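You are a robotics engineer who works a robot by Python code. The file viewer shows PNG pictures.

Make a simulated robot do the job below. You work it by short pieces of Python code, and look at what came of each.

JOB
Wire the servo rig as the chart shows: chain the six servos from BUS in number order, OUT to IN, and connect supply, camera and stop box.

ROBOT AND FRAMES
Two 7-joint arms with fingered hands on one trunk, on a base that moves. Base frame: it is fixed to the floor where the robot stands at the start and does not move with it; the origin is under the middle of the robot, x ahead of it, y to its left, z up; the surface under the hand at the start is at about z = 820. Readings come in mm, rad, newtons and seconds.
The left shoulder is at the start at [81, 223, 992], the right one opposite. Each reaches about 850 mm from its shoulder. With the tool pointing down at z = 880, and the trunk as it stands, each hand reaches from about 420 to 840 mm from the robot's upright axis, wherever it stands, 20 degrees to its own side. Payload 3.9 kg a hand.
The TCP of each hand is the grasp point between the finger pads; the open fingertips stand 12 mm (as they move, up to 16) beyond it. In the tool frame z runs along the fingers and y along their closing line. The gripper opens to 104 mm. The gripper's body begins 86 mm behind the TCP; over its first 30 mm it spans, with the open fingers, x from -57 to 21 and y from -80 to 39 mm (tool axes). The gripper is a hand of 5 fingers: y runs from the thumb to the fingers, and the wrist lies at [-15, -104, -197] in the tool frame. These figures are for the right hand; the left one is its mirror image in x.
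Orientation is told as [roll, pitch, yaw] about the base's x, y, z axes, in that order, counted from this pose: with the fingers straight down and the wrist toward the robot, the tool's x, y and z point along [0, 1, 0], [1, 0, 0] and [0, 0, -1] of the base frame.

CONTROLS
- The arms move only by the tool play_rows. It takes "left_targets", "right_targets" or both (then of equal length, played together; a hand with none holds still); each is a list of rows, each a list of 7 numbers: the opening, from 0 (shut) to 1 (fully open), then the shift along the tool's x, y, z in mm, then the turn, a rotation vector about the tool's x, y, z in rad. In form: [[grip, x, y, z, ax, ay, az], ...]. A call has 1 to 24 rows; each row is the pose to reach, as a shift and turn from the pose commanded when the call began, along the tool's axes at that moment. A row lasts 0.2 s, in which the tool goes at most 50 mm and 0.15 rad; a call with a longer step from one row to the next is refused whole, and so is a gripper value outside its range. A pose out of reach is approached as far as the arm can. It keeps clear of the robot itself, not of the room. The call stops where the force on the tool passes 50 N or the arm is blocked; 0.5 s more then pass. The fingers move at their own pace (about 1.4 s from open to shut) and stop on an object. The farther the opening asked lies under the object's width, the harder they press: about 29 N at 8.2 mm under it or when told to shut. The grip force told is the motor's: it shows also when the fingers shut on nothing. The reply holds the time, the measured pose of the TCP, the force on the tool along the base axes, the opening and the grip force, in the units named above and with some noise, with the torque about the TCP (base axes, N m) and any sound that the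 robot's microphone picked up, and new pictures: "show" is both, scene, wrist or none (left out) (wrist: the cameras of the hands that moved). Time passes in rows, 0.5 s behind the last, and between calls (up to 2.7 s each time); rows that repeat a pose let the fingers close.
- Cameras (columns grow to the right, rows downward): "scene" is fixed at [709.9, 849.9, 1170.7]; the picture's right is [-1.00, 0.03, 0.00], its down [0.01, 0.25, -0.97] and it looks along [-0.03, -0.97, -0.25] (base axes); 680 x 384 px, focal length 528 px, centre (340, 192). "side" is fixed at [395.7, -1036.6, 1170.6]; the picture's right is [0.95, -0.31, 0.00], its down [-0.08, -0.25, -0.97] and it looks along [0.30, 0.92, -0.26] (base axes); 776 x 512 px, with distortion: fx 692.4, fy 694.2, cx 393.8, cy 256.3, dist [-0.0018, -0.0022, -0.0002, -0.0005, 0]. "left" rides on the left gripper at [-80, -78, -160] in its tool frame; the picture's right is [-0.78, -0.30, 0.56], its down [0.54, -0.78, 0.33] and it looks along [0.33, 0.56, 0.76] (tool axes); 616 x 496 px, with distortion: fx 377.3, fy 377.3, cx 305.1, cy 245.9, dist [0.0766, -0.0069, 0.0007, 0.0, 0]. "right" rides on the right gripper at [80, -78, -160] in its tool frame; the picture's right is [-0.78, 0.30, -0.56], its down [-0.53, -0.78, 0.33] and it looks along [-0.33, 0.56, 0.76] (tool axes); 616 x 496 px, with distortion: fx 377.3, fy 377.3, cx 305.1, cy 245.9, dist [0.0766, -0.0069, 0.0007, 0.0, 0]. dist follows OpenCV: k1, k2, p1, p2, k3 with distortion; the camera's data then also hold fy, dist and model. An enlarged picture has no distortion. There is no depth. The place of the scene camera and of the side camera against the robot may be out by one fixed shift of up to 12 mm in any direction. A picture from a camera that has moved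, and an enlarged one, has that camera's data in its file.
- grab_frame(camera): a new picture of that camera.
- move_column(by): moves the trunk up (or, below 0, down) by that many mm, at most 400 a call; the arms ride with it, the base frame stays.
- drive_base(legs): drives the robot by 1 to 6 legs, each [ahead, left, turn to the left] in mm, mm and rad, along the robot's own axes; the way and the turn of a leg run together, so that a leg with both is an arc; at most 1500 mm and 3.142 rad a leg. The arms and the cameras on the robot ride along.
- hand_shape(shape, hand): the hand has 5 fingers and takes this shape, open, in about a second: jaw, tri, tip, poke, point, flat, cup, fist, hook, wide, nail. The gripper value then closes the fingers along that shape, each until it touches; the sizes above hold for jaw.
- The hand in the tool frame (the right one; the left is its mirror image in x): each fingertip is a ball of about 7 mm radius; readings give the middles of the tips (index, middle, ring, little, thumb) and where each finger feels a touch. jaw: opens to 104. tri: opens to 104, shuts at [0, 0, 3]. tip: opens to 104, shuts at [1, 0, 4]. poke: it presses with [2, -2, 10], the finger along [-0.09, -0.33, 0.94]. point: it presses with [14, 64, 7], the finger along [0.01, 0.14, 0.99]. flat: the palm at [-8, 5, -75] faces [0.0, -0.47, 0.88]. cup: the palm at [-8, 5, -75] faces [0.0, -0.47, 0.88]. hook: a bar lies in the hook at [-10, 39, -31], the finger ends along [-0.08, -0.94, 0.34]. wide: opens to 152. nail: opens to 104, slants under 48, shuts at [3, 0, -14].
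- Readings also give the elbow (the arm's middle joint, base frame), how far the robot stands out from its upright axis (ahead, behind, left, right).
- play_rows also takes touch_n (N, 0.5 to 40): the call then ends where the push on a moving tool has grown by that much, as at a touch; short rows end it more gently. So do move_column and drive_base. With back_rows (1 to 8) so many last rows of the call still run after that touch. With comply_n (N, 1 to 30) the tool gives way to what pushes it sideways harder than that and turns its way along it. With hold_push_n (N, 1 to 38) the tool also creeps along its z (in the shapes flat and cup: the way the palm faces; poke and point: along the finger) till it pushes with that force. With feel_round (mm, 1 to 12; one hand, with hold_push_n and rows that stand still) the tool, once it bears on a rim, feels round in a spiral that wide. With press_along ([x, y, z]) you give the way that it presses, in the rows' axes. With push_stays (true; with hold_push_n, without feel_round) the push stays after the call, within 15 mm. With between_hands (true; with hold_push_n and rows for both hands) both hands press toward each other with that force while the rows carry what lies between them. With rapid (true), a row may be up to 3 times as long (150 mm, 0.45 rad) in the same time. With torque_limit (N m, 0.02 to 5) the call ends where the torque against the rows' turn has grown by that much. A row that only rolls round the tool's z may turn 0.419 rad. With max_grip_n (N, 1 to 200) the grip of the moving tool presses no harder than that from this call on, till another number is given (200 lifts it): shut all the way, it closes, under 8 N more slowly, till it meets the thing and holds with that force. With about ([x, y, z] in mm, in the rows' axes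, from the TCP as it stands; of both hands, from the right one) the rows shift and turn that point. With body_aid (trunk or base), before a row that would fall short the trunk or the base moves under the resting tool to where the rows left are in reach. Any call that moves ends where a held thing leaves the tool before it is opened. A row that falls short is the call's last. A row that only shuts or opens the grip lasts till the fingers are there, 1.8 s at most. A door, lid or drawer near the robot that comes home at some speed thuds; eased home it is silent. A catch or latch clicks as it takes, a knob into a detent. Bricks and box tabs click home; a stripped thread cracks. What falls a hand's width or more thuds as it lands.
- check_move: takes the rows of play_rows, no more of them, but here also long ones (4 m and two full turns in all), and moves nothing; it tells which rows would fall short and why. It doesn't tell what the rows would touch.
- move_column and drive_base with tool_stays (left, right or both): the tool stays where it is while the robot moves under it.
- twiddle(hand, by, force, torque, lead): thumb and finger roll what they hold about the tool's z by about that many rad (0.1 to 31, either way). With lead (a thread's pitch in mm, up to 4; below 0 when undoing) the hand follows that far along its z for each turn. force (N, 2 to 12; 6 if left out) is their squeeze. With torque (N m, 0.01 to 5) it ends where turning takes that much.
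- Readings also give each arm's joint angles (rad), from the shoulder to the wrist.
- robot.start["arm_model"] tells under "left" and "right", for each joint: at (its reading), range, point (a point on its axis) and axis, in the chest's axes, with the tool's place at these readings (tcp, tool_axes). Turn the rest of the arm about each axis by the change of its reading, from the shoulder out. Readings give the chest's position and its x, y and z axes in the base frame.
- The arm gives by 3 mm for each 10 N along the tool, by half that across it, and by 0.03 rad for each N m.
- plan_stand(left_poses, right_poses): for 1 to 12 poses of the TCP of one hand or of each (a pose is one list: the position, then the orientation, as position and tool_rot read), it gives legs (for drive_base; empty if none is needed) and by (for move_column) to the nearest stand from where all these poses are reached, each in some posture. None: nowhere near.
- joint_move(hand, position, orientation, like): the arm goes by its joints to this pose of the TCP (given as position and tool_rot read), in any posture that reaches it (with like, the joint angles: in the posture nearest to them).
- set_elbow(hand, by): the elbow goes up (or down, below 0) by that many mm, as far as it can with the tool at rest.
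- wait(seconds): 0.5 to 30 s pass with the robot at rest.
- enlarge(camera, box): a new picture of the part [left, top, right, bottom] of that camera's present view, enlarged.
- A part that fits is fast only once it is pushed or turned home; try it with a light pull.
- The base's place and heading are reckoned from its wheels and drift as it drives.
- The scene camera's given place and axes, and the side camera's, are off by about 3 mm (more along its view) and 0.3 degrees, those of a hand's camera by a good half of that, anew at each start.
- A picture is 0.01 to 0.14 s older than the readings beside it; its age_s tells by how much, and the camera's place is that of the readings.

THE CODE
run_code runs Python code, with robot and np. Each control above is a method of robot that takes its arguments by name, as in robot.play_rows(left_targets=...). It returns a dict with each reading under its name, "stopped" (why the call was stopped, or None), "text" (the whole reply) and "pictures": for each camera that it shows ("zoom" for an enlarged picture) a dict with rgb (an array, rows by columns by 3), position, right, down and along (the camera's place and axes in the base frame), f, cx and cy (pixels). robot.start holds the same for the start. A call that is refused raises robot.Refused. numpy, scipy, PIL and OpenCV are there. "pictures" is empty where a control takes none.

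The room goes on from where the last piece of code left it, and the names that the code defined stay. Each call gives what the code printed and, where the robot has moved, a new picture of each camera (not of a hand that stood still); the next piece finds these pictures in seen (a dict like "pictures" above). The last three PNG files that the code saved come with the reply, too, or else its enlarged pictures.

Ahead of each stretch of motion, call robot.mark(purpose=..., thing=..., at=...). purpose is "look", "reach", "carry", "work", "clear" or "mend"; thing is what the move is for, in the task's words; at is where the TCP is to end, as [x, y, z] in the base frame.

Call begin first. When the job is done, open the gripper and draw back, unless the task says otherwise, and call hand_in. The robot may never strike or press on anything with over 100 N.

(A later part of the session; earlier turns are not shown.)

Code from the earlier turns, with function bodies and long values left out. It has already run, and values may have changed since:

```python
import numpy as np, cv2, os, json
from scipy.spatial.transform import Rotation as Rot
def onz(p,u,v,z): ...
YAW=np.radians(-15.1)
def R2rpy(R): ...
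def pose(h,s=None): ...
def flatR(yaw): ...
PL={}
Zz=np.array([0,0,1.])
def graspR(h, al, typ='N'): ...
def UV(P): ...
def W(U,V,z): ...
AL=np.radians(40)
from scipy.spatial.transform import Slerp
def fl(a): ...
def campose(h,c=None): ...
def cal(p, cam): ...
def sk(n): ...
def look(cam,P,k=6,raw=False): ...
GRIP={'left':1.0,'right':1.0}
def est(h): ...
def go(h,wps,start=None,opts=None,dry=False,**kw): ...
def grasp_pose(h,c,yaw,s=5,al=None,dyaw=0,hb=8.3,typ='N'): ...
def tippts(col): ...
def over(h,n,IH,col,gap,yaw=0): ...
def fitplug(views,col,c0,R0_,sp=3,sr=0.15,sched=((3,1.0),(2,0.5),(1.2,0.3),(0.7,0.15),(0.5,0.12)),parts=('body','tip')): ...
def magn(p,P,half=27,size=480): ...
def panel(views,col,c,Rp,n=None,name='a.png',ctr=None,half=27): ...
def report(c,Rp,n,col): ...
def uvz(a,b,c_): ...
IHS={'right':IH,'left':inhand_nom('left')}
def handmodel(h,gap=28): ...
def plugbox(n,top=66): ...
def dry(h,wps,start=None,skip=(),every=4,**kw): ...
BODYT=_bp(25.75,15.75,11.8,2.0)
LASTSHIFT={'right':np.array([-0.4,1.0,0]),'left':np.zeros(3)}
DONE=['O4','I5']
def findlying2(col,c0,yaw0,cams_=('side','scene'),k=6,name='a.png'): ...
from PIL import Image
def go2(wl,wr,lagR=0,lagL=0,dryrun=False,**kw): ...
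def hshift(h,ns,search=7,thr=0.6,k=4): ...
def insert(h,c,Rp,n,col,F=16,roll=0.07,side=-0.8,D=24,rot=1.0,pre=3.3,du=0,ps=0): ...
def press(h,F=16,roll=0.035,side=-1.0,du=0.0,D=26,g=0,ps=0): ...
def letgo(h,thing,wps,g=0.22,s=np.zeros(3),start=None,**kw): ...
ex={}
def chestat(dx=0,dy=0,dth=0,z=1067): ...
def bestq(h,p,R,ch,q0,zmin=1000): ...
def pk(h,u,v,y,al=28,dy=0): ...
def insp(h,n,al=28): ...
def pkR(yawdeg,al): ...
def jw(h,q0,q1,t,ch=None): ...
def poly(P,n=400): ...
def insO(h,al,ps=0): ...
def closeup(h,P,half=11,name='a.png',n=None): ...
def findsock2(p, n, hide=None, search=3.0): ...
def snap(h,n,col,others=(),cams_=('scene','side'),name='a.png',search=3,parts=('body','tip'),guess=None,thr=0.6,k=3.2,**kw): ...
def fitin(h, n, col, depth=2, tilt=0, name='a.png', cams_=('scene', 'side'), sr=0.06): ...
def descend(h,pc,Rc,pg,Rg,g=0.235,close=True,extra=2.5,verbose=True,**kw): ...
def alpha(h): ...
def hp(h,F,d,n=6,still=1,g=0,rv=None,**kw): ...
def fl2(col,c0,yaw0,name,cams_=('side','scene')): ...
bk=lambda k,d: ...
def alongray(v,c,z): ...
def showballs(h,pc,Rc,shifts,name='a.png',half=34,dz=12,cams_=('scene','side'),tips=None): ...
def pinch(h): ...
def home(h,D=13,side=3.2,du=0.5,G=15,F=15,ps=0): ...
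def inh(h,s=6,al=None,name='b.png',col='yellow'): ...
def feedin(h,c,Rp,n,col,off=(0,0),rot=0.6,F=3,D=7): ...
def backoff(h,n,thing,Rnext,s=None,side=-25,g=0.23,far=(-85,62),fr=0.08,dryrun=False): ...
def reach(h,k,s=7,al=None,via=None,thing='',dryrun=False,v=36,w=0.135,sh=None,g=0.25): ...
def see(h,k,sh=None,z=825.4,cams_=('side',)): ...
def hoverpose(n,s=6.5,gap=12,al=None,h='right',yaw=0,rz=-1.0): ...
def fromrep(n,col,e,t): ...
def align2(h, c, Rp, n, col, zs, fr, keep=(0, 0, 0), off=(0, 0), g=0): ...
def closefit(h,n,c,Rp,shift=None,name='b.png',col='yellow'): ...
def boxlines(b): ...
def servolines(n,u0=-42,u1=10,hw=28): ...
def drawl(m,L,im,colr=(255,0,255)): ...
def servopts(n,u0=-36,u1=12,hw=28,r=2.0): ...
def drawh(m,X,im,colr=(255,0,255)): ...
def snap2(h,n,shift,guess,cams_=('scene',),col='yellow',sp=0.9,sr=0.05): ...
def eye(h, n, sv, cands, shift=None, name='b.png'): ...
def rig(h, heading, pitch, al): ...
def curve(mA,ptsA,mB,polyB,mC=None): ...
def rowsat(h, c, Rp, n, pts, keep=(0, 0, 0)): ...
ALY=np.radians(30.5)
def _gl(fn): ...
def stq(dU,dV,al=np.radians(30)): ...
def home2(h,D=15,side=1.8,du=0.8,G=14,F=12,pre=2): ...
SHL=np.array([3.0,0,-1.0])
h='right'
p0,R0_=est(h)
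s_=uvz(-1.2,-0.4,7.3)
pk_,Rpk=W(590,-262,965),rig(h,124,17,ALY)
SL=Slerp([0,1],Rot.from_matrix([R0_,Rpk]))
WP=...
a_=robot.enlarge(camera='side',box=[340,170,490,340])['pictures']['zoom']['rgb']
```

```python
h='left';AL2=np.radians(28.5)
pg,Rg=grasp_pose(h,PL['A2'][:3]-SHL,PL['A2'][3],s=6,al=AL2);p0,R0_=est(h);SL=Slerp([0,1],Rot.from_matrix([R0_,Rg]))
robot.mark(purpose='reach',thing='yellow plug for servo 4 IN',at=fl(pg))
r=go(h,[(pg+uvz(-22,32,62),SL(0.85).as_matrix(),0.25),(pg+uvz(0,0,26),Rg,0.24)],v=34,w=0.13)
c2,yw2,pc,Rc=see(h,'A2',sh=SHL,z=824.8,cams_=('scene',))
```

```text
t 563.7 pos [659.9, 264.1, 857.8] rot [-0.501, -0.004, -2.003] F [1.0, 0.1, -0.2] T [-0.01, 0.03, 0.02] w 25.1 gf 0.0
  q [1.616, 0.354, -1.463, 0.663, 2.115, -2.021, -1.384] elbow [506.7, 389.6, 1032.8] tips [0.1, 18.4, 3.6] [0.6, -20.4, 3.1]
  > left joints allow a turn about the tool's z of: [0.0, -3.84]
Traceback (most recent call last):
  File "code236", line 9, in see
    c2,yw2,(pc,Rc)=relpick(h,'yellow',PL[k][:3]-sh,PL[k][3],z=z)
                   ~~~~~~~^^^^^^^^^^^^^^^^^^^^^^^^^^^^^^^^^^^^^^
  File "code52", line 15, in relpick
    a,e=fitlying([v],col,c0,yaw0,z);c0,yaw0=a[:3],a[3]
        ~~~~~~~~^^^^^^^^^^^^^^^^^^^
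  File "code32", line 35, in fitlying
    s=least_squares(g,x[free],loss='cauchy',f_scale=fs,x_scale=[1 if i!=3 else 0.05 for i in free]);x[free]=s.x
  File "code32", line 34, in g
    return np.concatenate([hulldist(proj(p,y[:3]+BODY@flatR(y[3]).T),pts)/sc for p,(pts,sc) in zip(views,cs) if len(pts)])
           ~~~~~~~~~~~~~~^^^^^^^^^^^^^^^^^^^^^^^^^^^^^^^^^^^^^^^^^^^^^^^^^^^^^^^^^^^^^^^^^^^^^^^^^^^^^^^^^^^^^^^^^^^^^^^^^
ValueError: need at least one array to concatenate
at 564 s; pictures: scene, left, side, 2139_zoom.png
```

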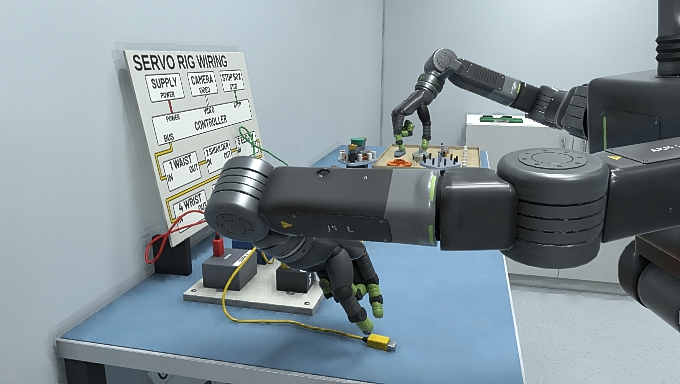

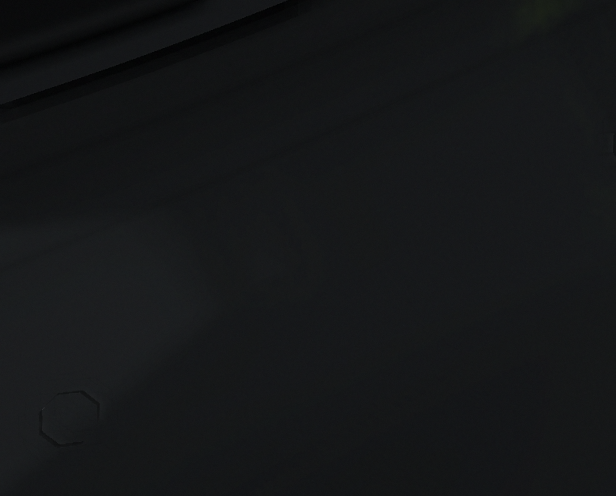

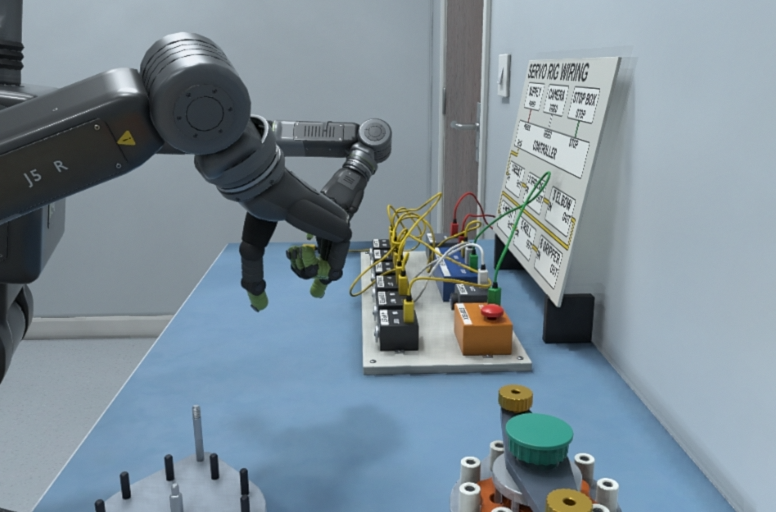

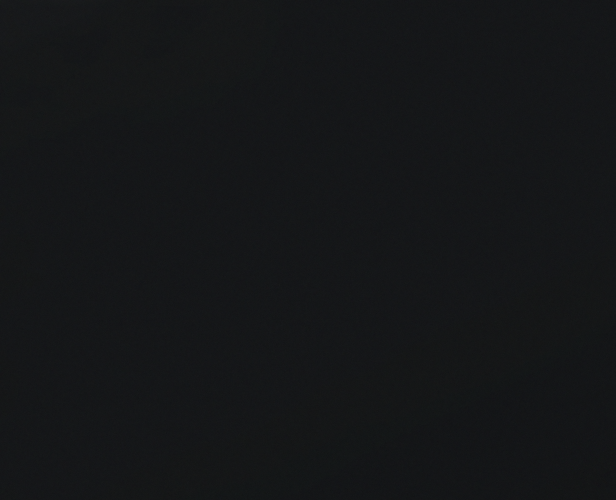

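```python
pc,Rc=est(h);print(pose(h)[0],campose(h)[0])
showballs(h,pc,Rc,[(0,0,0),SHL],half=36,name='a.png',cams_=('scene','side'))
P_=PL['A2'][:3]+Zz*18
q_=look('scene',P_,6);m=magn(q_,P_,34);Image.fromarray(cv2.resize(m['rgb'],None,fx=1.8,fy=1.8,interpolation=cv2.INTER_CUBIC)).save('b.png')
```

```text
[659.9 264.1 857.8] [657.57 265.4  859.11]
at 564 s; pictures: a.png, b.png
```

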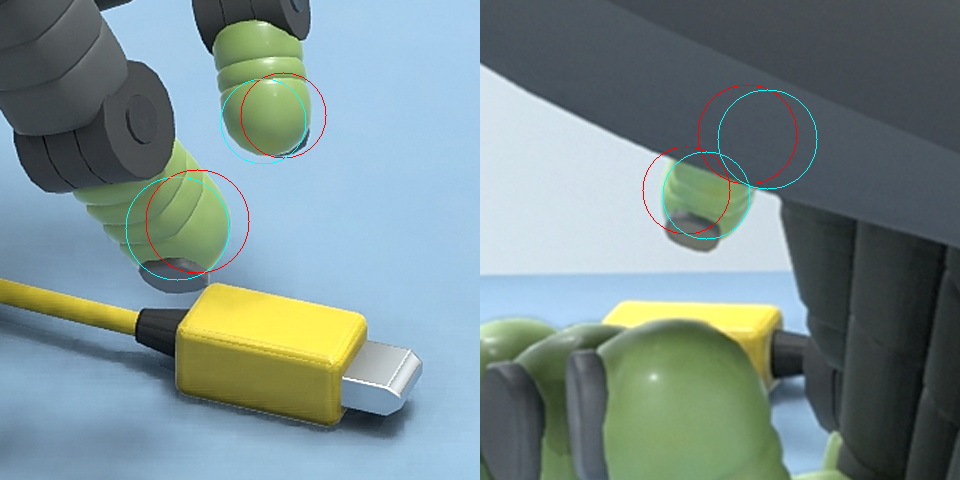

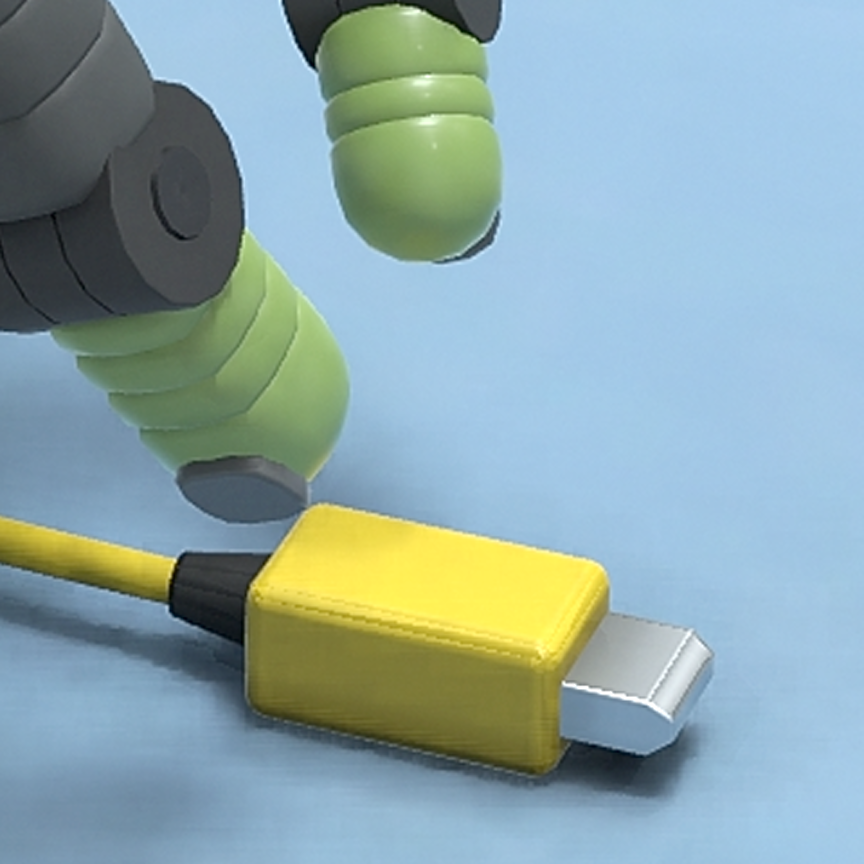

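```python
pg2,Rg2=grasp_pose(h,PL['A2'][:3]-SHL-np.array([0,-0.6,0]),PL['A2'][3],s=6.3,al=AL2);print(pg2-pc)
r=descend(h,pc,Rc,pg2,Rg2,g=0.235,max_grip_n=12)
pc,Rc=est(h);showballs(h,pc,Rc,[(0,0,0),SHL],half=30,name='a.png',cams_=('scene',),dz=0)
PL['A2h']=fl2('yellow',PL['A2'][:3],PL['A2'][3],'b.png',cams_=('scene',))
```

```text
[ -0.75   0.96 -26.85]
t 568.5 pos [660.3, 267.2, 833.4] rot [-0.494, 0.004, -2.006] F [0.0, -1.1, 0.4] T [-0.01, 0.0, 0.0] w 14.8 gf 5.9
  q [1.592, 0.363, -1.496, 0.674, 2.112, -1.976, -1.417] elbow [507.2, 395.1, 1026.6] tips [-0.6, 13.9, 4.2] [-0.7, -12.2, 3.4]
  > left_touch: [[-0.4, 8.7, 3.7], -, -, -, [-0.3, -7.1, 3.3]]
  > left joints allow a turn about the tool's z of: [0.0, -3.84]
  > a touch in row 10; it went on from row 12
plug [651.82 269.99 823.83] UV [559.  430.5 823.8] rel rig 168.1 (0.05, [113])
at 569 s; pictures: scene, left, side, a.png, b.png
```

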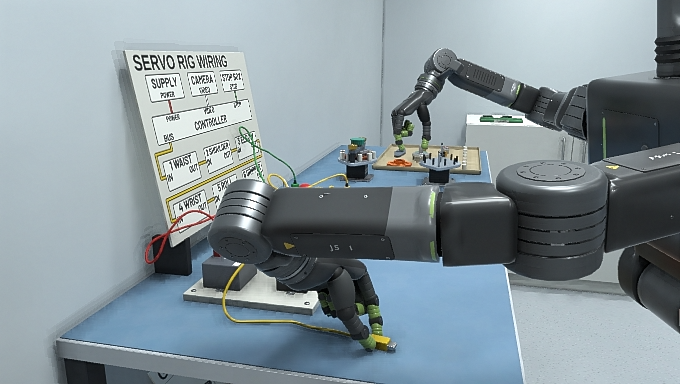

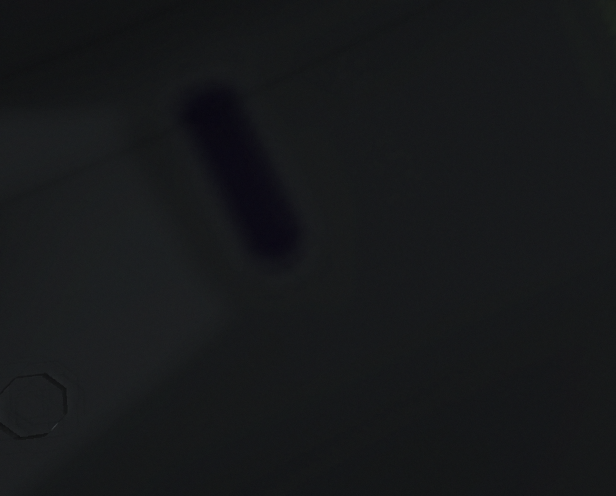

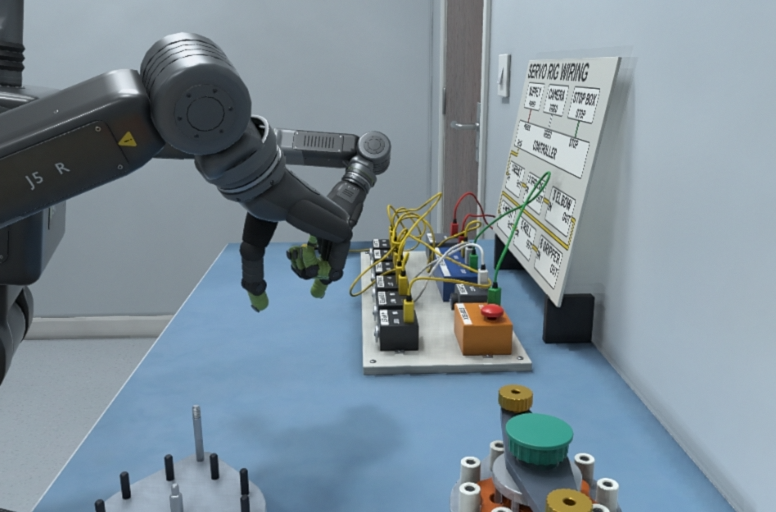

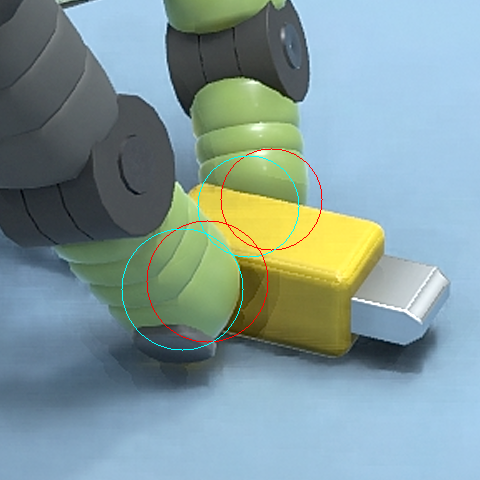

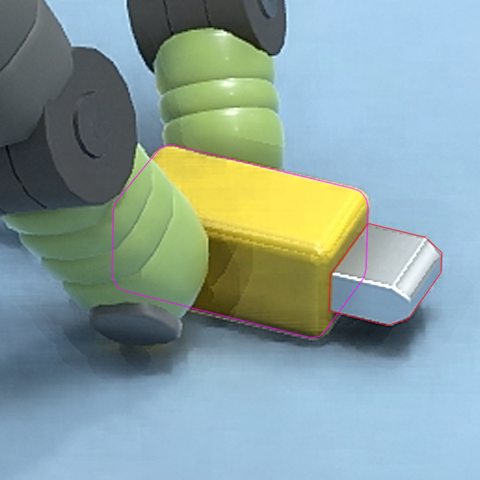

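```python
pc,Rc=est(h);IHS[h]=(Rc.T@(PL['A2h'][:3]-SHL-pc),Rc.T@flatR(PL['A2h'][3]));print(IHS[h][0]);pinch(h)
p0,R0_=est(h);AI=np.radians(27.5)
pi_,Ri=hoverpose('I4',s=7,gap=14,al=AI,h=h);print(UV(pi_),R2rpy(Ri),LASTSHIFT)
WA=[(p0+uvz(-2,-1,24),R0_,0),(W(556,405,905),rig(h,174,18,AL2),0),(W(560,320,960),rig(h,178,45,AL2),0),(W(590,170,965),rig(h,180,75,AL2),0)]
WB=[(W(640,40,945),Ri,0),(pi_+uvz(-38,22,16),Ri,0),(pi_,Ri,0)]
seq=dry(h,WA+WB,v=33,w=0.13,every=2)
top3=sk('O3')+Zz*37
print([round(np.linalg.norm(q_[0]+q_[1]@(IHS[h][0]-IHS[h][1][:,0]*24)-top3)) for q_ in seq])
SR=handmodel('right',46);SLf=handmodel('left',14);pr_,Rr_=est('right');XR=pr_+SR[:,:3]@Rr_.T
print([round((np.linalg.norm((q_[0]+SLf[:,:3]@q_[1].T)[:,None]-XR[None],axis=2)-SLf[:,3][:,None]-SR[:,3][None]).min()) for q_ in seq[-4:]])
```

```text
[-5.18  2.55 11.16]
pinch s,w,n 6.3 -2.8 2.9 alpha 28.3
[707.2 -64.1 910.3] [ 1.09  0.01 -1.85] {'right': array([ 0.89,  1.28, -2.52]), 'left': array([ 2.97,  2.3 , -0.42])}
22 rows; every row is in reach
0 [658. 268. 842.] [ 1.6   0.36 -1.49  0.68  2.12 -1.99 -1.41] m 0.02 el [ 505.  390. 1030.] err 0.0 0.0
2 [649. 256. 882.] [ 1.65  0.54 -1.42  1.03  2.16 -1.83 -1.26] m 0.18 el [ 484.  444. 1047.] err 0.0 0.0
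4 [638. 227. 917.] [ 1.68  0.69 -1.35  1.38  2.13 -1.59 -1.15] m 0.42 el [ 459.  486. 1058.] err 0.0 0.0
6 [629. 182. 946.] [ 1.7   0.76 -1.3   1.66  2.03 -1.34 -1.04] m 0.67 el [ 445.  503. 1065.] err 0.0 0.0
8 [621. 123. 961.] [ 1.72  0.75 -1.3   1.88  1.82 -1.09 -0.88] m 0.63 el [ 447.  500. 1070.] err 0.0 0.0
10 [617.  59. 963.] [ 1.74  0.65 -1.37  2.02  1.48 -0.9  -0.64] m 0.5 el [ 466.  475. 1073.] err 0.0 0.0
12 [617.  -6. 961.] [ 1.72  0.5  -1.43  2.06  1.06 -0.84 -0.38] m 0.46 el [ 491.  430. 1066.] err 0.0 0.0
14 [622. -70. 953.] [ 1.65  0.31 -1.46  1.99  0.74 -0.86 -0.25] m 0.53 el [ 511.  373. 1045.] err 0.0 0.0
16 [ 629. -133.  943.] [ 1.59  0.12 -1.49  1.85  0.53 -0.87 -0.21] m 0.53 el [ 519.  313. 1024.] err 0.0 0.0
18 [ 634. -196.  930.] [ 1.56 -0.06 -1.51  1.64  0.47 -0.83 -0.21] m 0.34 el [ 516.  251. 1015.] err 0.0 0.0
20 [ 660. -240.  914.] [ 1.55 -0.2  -1.53  1.38  0.49 -0.72 -0.26] m 0.2 el [ 507.  208. 1012.] err 0.0 0.0
21 [ 666. -246.  910.] [ 1.55 -0.22 -1.54  1.33  0.5  -0.69 -0.27] m 0.18 el [ 505.  201. 1012.] err 0.0 0.0
clear [('plugO4', 2.8, 21, [-1, 14, 6]), ('table', 29.9, 0, [28, 24, -32]), ('servo4', 34.8, 21, [-1, -14, 5]), ('servo6', 39.9, 21, [-1, -14, 5]), ('plugI6', 44.1, 21, [0, -30, -24]), ('plate', 49.3, 0, [44, 14, -42])]
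[206, 199, 191, 183, 174, 164, 159, 154, 152, 155, 163, 175, 191, 208, 227, 249, 272, 297, 323, 344, 353, 357]
[169, 145, 134, 131]
at 569 s; pictures: scene, side
```

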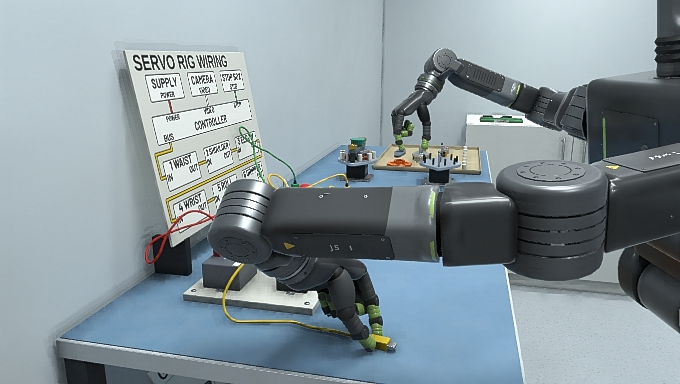

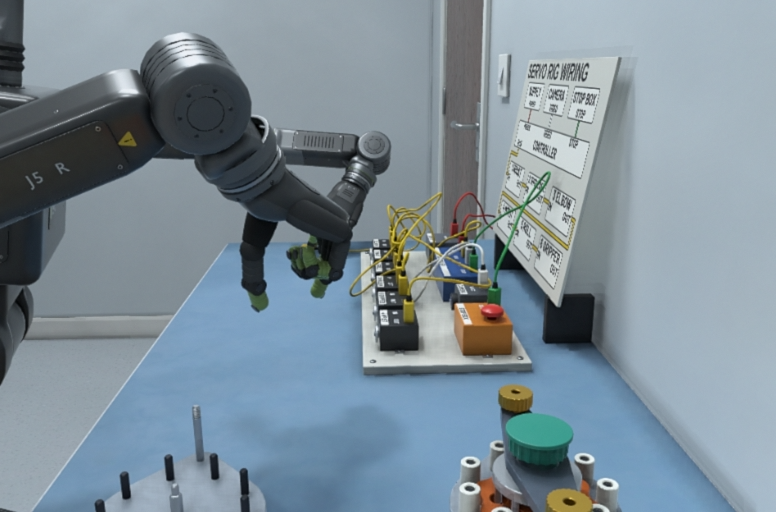

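```python
WA=[(p0+uvz(-3,-1,24),R0_,0),(W(535,418,915),rig(h,174,8,AL2),0),(W(497,350,985),rig(h,182,22,AL2),0),(W(505,232,1005),rig(h,188,42,AL2),0),(W(555,112,985),rig(h,186,68,AL2),0)]
WB=[(W(632,20,950),rig(h,181,87,AI),0),(pi_+uvz(-36,20,16),Ri,0),(pi_,Ri,0)]
seq=dry(h,WA+WB,v=33,w=0.13,every=2)
print([round(np.linalg.norm(q_[0]+q_[1]@(IHS[h][0]-IHS[h][1][:,0]*24)-top3)) for q_ in seq])
```

```text
23 rows; every row is in reach
0 [658. 268. 842.] [ 1.6   0.37 -1.49  0.68  2.12 -1.99 -1.4 ] m 0.02 el [ 505.  391. 1030.] err 0.0 0.0
2 [637. 266. 893.] [ 1.66  0.55 -1.43  1.02  2.19 -1.9  -1.21] m 0.11 el [ 484.  445. 1050.] err 0.0 0.0
4 [604. 242. 943.] [ 1.72  0.71 -1.35  1.39  2.22 -1.71 -0.99] m 0.3 el [ 455.  491. 1068.] err 0.0 0.0
6 [573. 200. 981.] [ 1.78  0.79 -1.3   1.68  2.19 -1.5  -0.79] m 0.5 el [ 438.  510. 1084.] err 0.0 0.0
8 [557. 139. 997.] [ 1.84  0.75 -1.3   1.89  2.04 -1.28 -0.58] m 0.62 el [ 444.  501. 1100.] err 0.0 0.0
10 [ 552.   74. 1000.] [ 1.9   0.64 -1.34  2.02  1.78 -1.1  -0.37] m 0.49 el [ 463.  472. 1118.] err 0.0 0.0
12 [559.  10. 992.] [ 1.93  0.48 -1.43  2.08  1.43 -0.98 -0.17] m 0.44 el [ 486.  427. 1131.] err 0.0 0.0
14 [574. -52. 979.] [ 1.91  0.31 -1.51  2.05  1.05 -0.94 -0.01] m 0.46 el [ 506.  374. 1125.] err 0.0 0.0
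16 [ 599. -110.  961.] [ 1.83  0.16 -1.58  1.94  0.73 -0.89  0.03] m 0.56 el [ 518.  325. 1100.] err 0.0 0.0
18 [ 622. -168.  943.] [ 1.75  0.01 -1.63  1.76  0.52 -0.82  0.02] m 0.41 el [ 522.  275. 1073.] err 0.0 0.0
20 [ 645. -225.  922.] [ 1.7  -0.15 -1.67  1.49  0.48 -0.71 -0.03] m 0.25 el [ 515.  222. 1057.] err 0.0 0.0
22 [ 666. -246.  910.] [ 1.69 -0.23 -1.69  1.33  0.5  -0.62 -0.07] m 0.18 el [ 509.  199. 1051.] err 0.0 0.0
clear [('plugO4', 2.8, 22, [-1, 14, 6]), ('table', 30.0, 0, [28, 24, -32]), ('servo4', 34.8, 22, [-1, -14, 5]), ('servo6', 39.9, 22, [-1, -14, 5]), ('plugI6', 44.1, 22, [0, -30, -24]), ('plate', 49.6, 0, [44, 14, -42])]
[206, 203, 205, 208, 212, 218, 222, 223, 224, 226, 229, 232, 237, 245, 253, 262, 272, 287, 305, 326, 345, 353, 357]
at 569 s; pictures: scene, side
```

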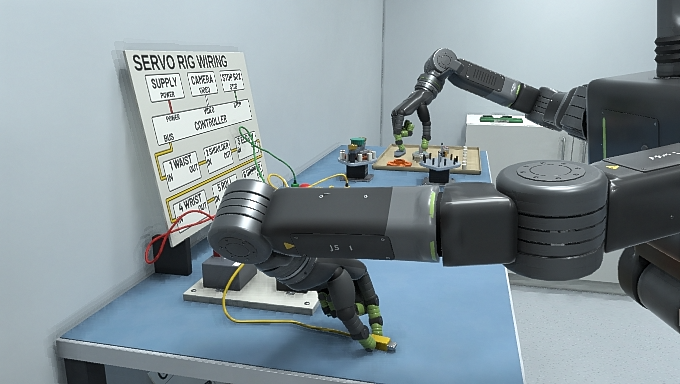

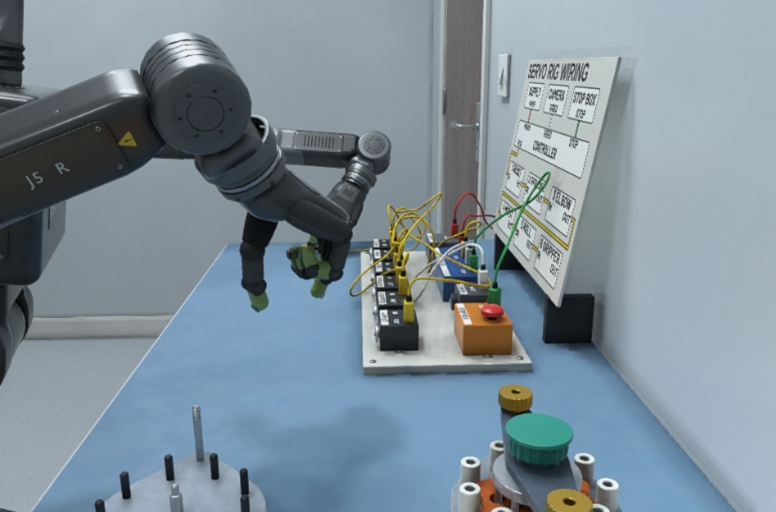

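```python
robot.mark(purpose='carry',thing='yellow plug to servo 4 IN',at=fl(pi_))
r=go(h,WA,v=33,w=0.13,opts=dict(max_grip_n=12.5))
inh(h,s=7,al=AI,name='c.png')
a_=robot.enlarge(camera='scene',box=[230,100,440,310])['pictures']['zoom']['rgb'];Image.fromarray(a_).save('a.png')
a_=robot.enlarge(camera='side',box=[280,140,490,340])['pictures']['zoom']['rgb'];Image.fromarray(a_).save('b.png')
```

```text
t 572.3 pos [563.0, -38.1, 985.4] rot [0.69, -0.003, -1.733] F [-0.4, 0.5, 0.4] T [-0.03, 0.04, 0.01] w 14.9 gf 5.2
  q [1.894, 0.351, -1.463, 2.091, 1.121, -0.981, -0.023] elbow [503.0, 386.9, 1122.9] tips [-0.6, 13.9, 4.2] [-0.7, -12.2, 3.4]
  > left_touch: [[-1.3, 8.6, 3.8], -, -, -, [-0.5, -7.1, 2.8]]
  > left joints allow a turn about the tool's z of: [2.967, -1.571]
in hand [-7.1  -0.03  9.98] [ 10.26 -22.9   -2.67] (0.07, [110])
pinch s,w,n 7.2 -0.7 2.3 alpha 17.1
at 572 s; pictures: scene, left, side, c.png, a.png, b.png
```

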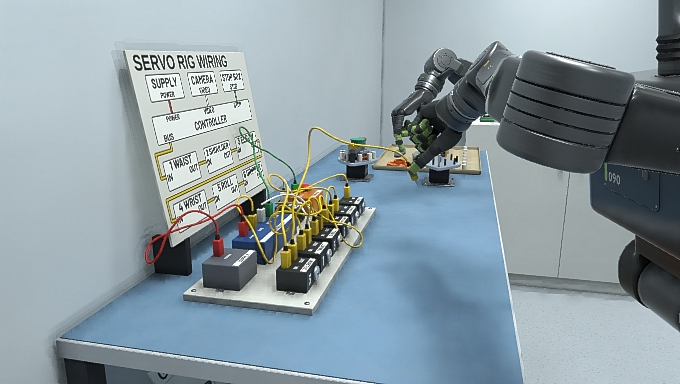

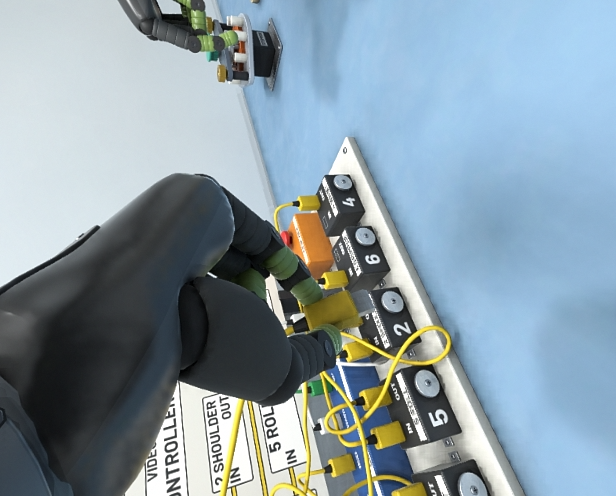

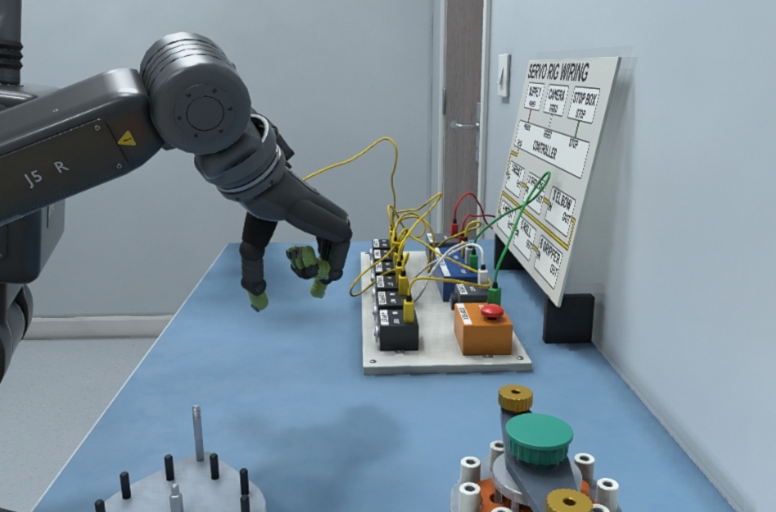

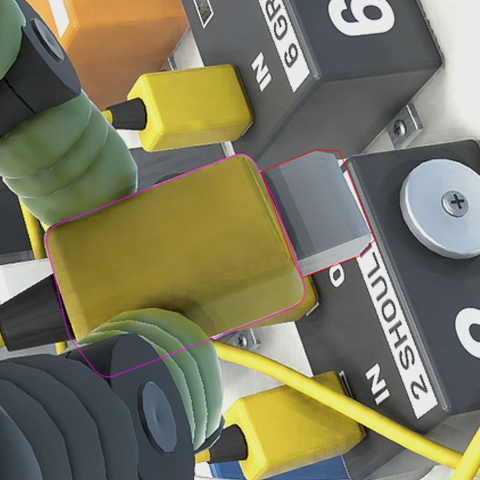

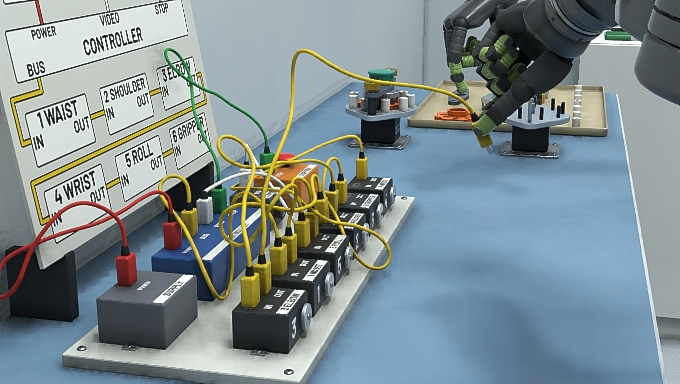

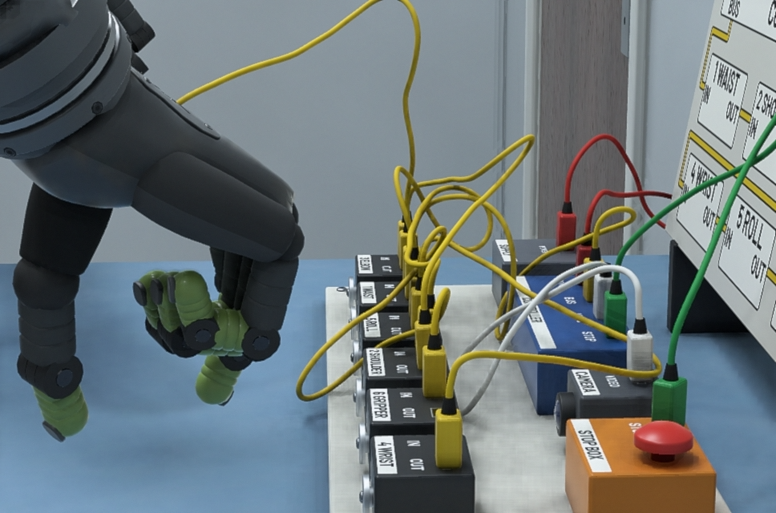

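```python
def inh2(h,cams_=('scene',),shift=None,name='a.png'):
    shift=LASTSHIFT[h] if shift is None else shift
    p,R=campose(h);raw=look(h,p+R@IHS[h][0],4,raw=True);v=cal(raw,h);p,R=campose(h,raw);v['position']=v['position']+shift
    c0=p+shift+R@IHS[h][0];vs=[v]+[look(cm,c0,6) for cm in cams_]
    c,Rp,e,E=fitplug(vs,'yellow',c0,R@IHS[h][1],sp=2.5,sr=0.1,sched=((3,1.0),(2,0.5),(1.2,0.3),(0.7,0.15),(0.5,0.12)))
    panel(vs,'yellow',c,Rp,None,name);ih=(R.T@(c-p-shift),R.T@Rp);print('in hand',ih[0],np.degrees(Rot.from_matrix(ih[1]@graspR(h,AL)).as_rotvec()),e);return ih
ih=inh2(h);IHS[h]=ih;pinch(h)
```

```text
in hand [-6.43  0.83 11.47] [  2.95 -15.39  -2.03] (0.1, [115, 95])
pinch s,w,n 7.5 -1.0 3.0 alpha 24.6
at 572 s; pictures: a.png
```

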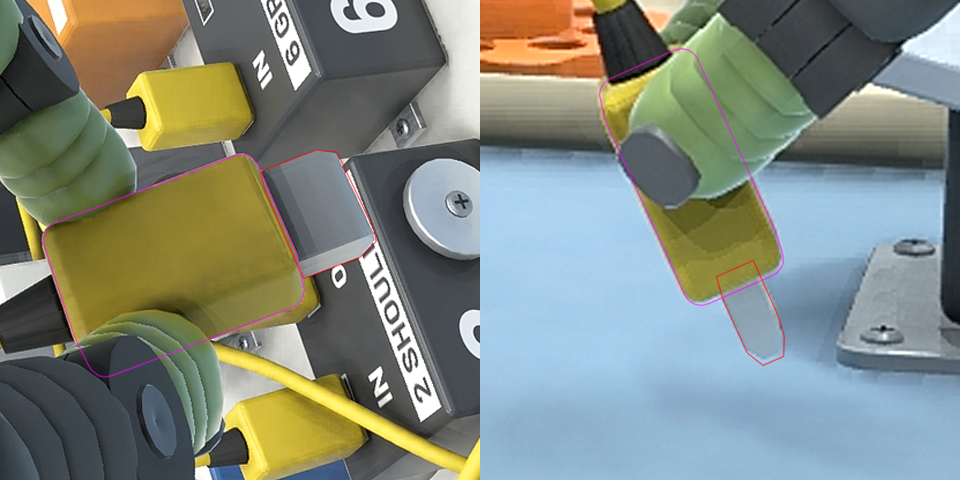

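```python
v_=cal(robot.start['pictures']['scene'],'scene')
px=[(364,326.5),(330,326.5),(290,322),(250,319),(235,319.5),(224,323),(220.5,329),(224,335),(240,337.5),(280,340),(320,342),(361,342)]
X_=np.array([onz(v_,u_,w_,821) for u_,w_ in px]);print('cord length',np.linalg.norm(np.diff(X_,axis=0),axis=1).sum())
im=cv2.resize(np.ascontiguousarray(v_['rgb'][300:360,205:405]),None,fx=5,fy=5,interpolation=cv2.INTER_CUBIC)
for u_,w_ in px: cv2.circle(im,(int((u_-205)*5),int((w_-300)*5)),3,(255,0,0),-1)
Image.fromarray(im).save('a.png')
pi_,Ri=over(h,'I4',IHS[h],'yellow',15);pi_=pi_-LASTSHIFT[h]+uvz(-1.5,2.0,0);print(UV(pi_),R2rpy(Ri))
p0,R0_=est(h);SL=Slerp([0,1],Rot.from_matrix([R0_,Ri]))
WB=[(W(628,22,950),SL(0.8).as_matrix(),0),(pi_+uvz(-34,20,16),Ri,0),(pi_,Ri,0)]
seq=dry(h,WB,v=28,w=0.12,every=2)
print([round(np.linalg.norm(q_[0]+LASTSHIFT[h]+q_[1]@(IHS[h][0]-IHS[h][1][:,0]*24)-top3)) for q_ in seq])
```

```text
cord length 403.44500554470073
[707.7 -61.2 912. ] [ 1.14  0.   -1.9 ]
11 rows; every row is in reach
0 [565. -45. 983.] [ 1.88  0.33 -1.48  2.07  1.08 -0.97 -0.02] m 0.44 el [ 504.  379. 1122.] err 0.0 0.0
2 [584. -84. 970.] [ 1.82  0.24 -1.53  2.01  0.86 -0.91 -0.02] m 0.51 el [ 513.  349. 1103.] err 0.0 0.0
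4 [ 607. -132.  954.] [ 1.74  0.13 -1.58  1.89  0.61 -0.84 -0.04] m 0.53 el [ 520.  314. 1076.] err 0.0 0.0
6 [ 626. -180.  939.] [ 1.68  0.   -1.61  1.71  0.47 -0.76 -0.06] m 0.41 el [ 520.  273. 1054.] err 0.0 0.0
8 [ 650. -225.  922.] [ 1.63 -0.13 -1.64  1.49  0.41 -0.65 -0.09] m 0.27 el [ 514.  231. 1040.] err 0.0 0.0
10 [ 667. -243.  912.] [ 1.62 -0.19 -1.66  1.35  0.43 -0.57 -0.12] m 0.21 el [ 509.  211. 1036.] err 0.0 0.0
clear [('plugO4', 6.0, 10, [-1, 14, 6]), ('servo4', 36.6, 10, [-1, -14, 5]), ('servo6', 40.4, 10, [-1, -14, 5]), ('plugI6', 40.6, 10, [0, -30, -24]), ('table', 65.4, 10, [-85, -86, -171]), ('plate', 70.5, 10, [-1, -14, 5])]
[250, 253, 258, 267, 278, 291, 307, 324, 338, 346, 349]
at 572 s; pictures: scene, side, a.png
```

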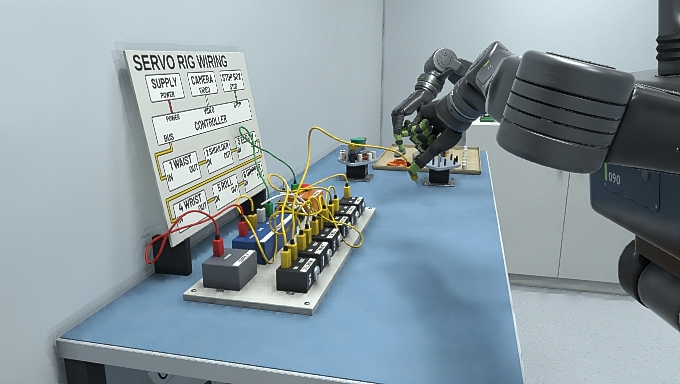

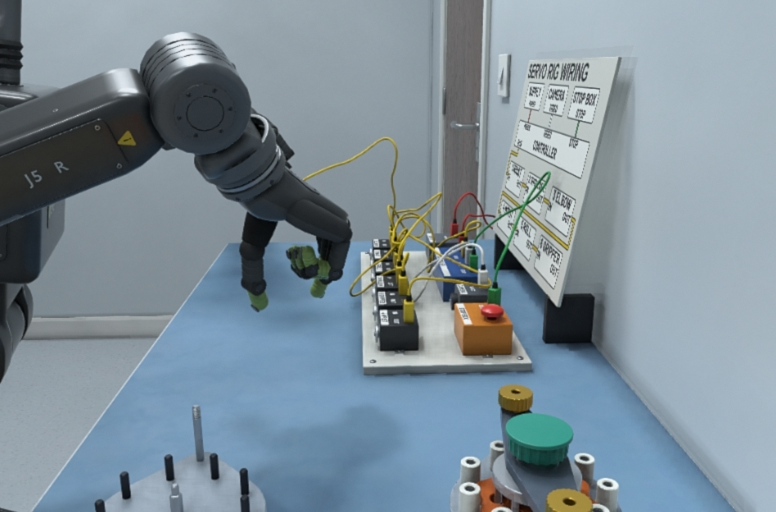

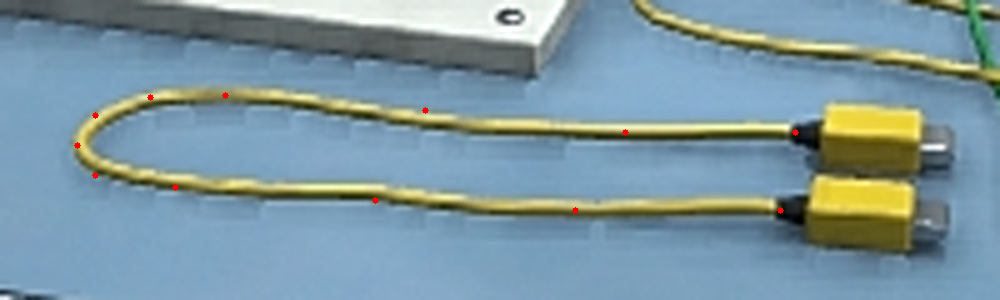

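```python
r=go(h,WB,v=28,w=0.12)
inh(h,s=7.5,al=np.radians(24))
c,Rp,ih,va=snap(h,'I4','yellow',['O6'],thr=0.55,cams_=('scene','side'),sp=1.5,sr=0.06,search=5)
a_=robot.enlarge(camera='right',box=[150,20,350,180])['pictures']['zoom']['rgb'];Image.fromarray(a_).save('c.png')
```

```text
t 575.2 pos [670.5, -242.9, 911.6] rot [1.137, 0.006, -1.894] F [-0.3, 0.1, 0.5] T [-0.02, 0.03, 0.0] w 13.7 gf 5.1
  q [1.607, -0.178, -1.62, 1.365, 0.445, -0.599, -0.173] elbow [511.5, 216.1, 1025.1] tips [-0.3, 13.8, 4.3] [-0.7, -12.2, 3.4]
  > left_touch: [[-0.5, 9.4, 4.4], -, -, -, [-0.1, -7.1, 2.9]]
  > left joints allow a turn about the tool's z of: [0.524, -0.873]
in hand [-6.69  0.33 10.8 ] [  3.8  -19.72  -3.42] (0.03, [120])
pinch s,w,n 7.2 -0.4 2.8 alpha 20.4
anchor {'I4': (0.75, [-2.7, -2.1, -0.3]), 'O6': (0.59, [0.1, 0.0, 3.4])} shift [1.7  1.28 1.11] fit (0.2, [129, 51, 79])
tip - socket (u,v,z) [-5.66  2.41 16.05] tilt about (u,v,z) deg [ 1.98 11.52 14.76]
in hand [-7.09  1.37 12.38] [ 16.23 -26.73  -8.7 ] pinch s,n 7.6 4.5
at 584 s; pictures: scene, left, side, b.png, a.png, c.png
```

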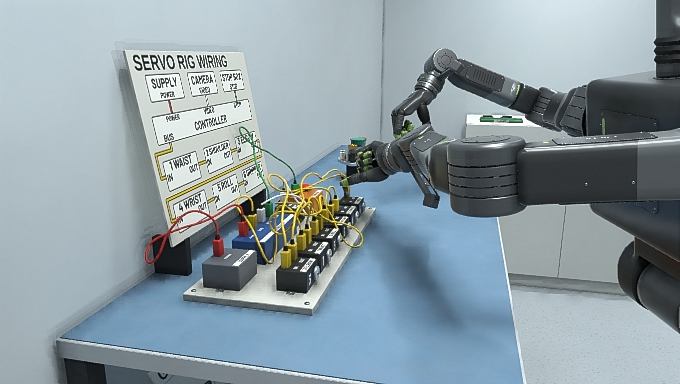

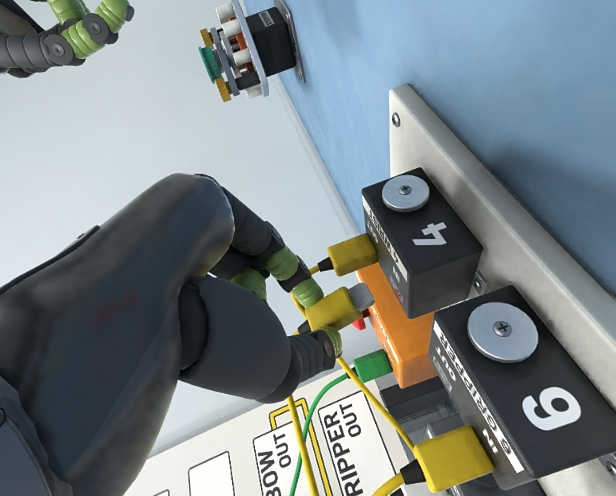

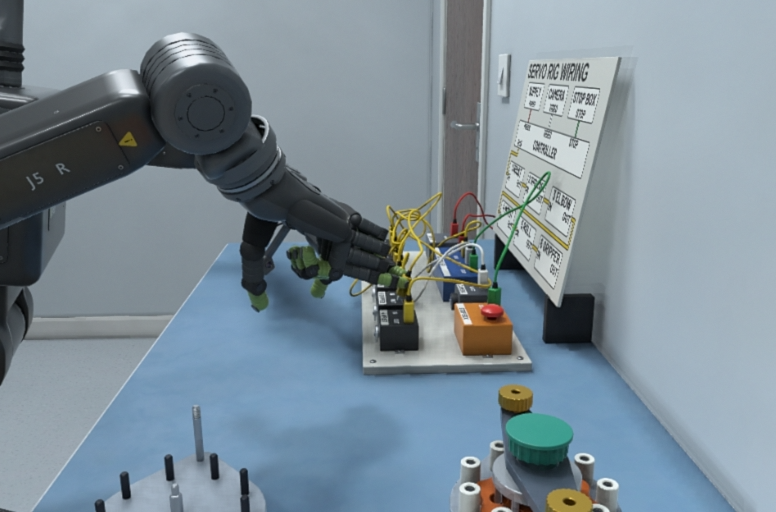

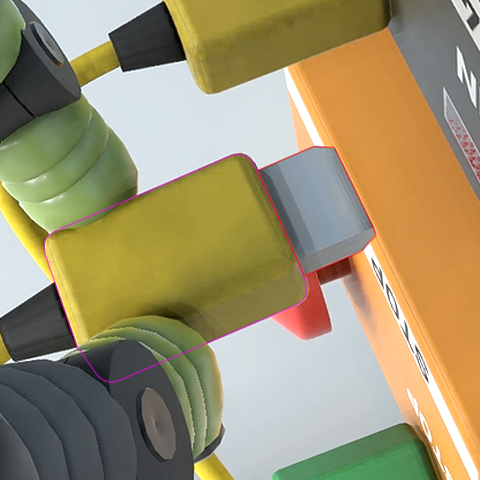

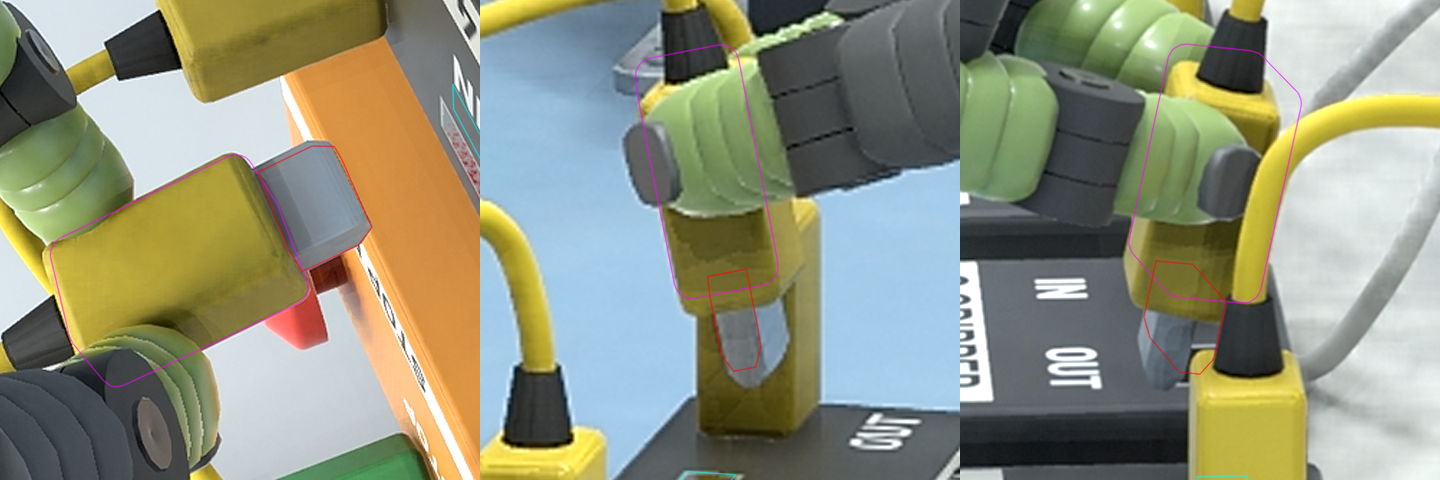

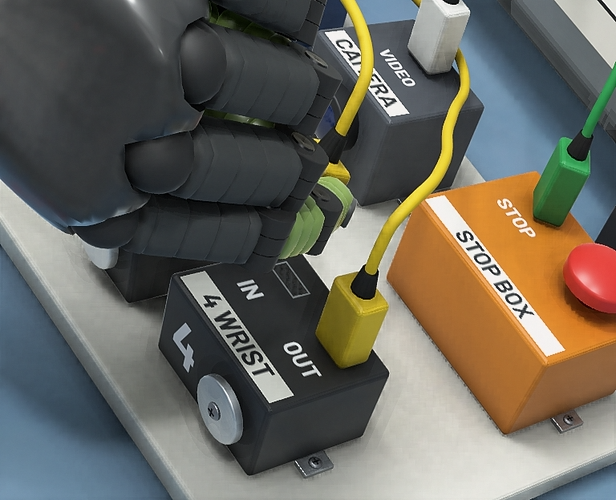

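```python
LASTSHIFT['left']=np.array([0.27,0.2,-0.7])
def tri3(h,n,guess,cams_=('scene','side'),name='a.png',sh=None,**kw):
    sh=LASTSHIFT[h] if sh is None else sh
    p,R=pose(h);tgt=(sk(n)+guess[0])/2
    raw=look(h,tgt-sh,3.2,raw=True);vf=[look(cm,tgt) for cm in cams_]
    q=cal(raw,h);q['position']=q['position']+sh;pc,Rc=campose(h,raw)
    hide=[guess[0]+BODYT@guess[1].T,guess[0]+tippts('yellow')@guess[1].T]
    d,s_=findsock2(q,n,hide,3);print('anchor',s_,d)
    if s_>0.55: q={k_:v_ for k_,v_ in q.items() if not k_.startswith('_')};q['position']=q['position']+d;sh=sh+d
    va=[q]+vf;c,Rp,e,E=fitplug(va,'yellow',guess[0],guess[1],**kw);print('shift',sh,'fit',e);report(c,Rp,n,'yellow');panel(va,'yellow',c,Rp,n,name)
    IHS[h]=(Rc.T@(c-pc-sh),Rc.T@Rp);pinch(h);return c,Rp,va,sh
c,Rp,va,sh_=tri3(h,'I4',fromrep('I4','yellow',(-7,1,14),(0,9,2)),sp=2.5,sr=0.06,sched=((3,1.0),(2,0.5),(1.2,0.3),(0.7,0.15),(0.5,0.12)))
a_=robot.enlarge(camera='scene',box=[270,150,390,260])['pictures']['zoom']['rgb'];Image.fromarray(a_).save('b.png')
a_=robot.enlarge(camera='side',box=[350,190,460,310])['pictures']['zoom']['rgb'];Image.fromarray(a_).save('c.png')
```

```text
anchor 0.82 [0.16 0.13 0.01]
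shift [ 0.43  0.33 -0.69] fit (0.1, [122, 58, 90])
tip - socket (u,v,z) [-14.74   0.82  15.54] tilt about (u,v,z) deg [-1.59 26.68  0.52]
pinch s,w,n 7.8 -0.8 4.8 alpha -1.8
at 593 s; pictures: a.png, b.png, c.png
```

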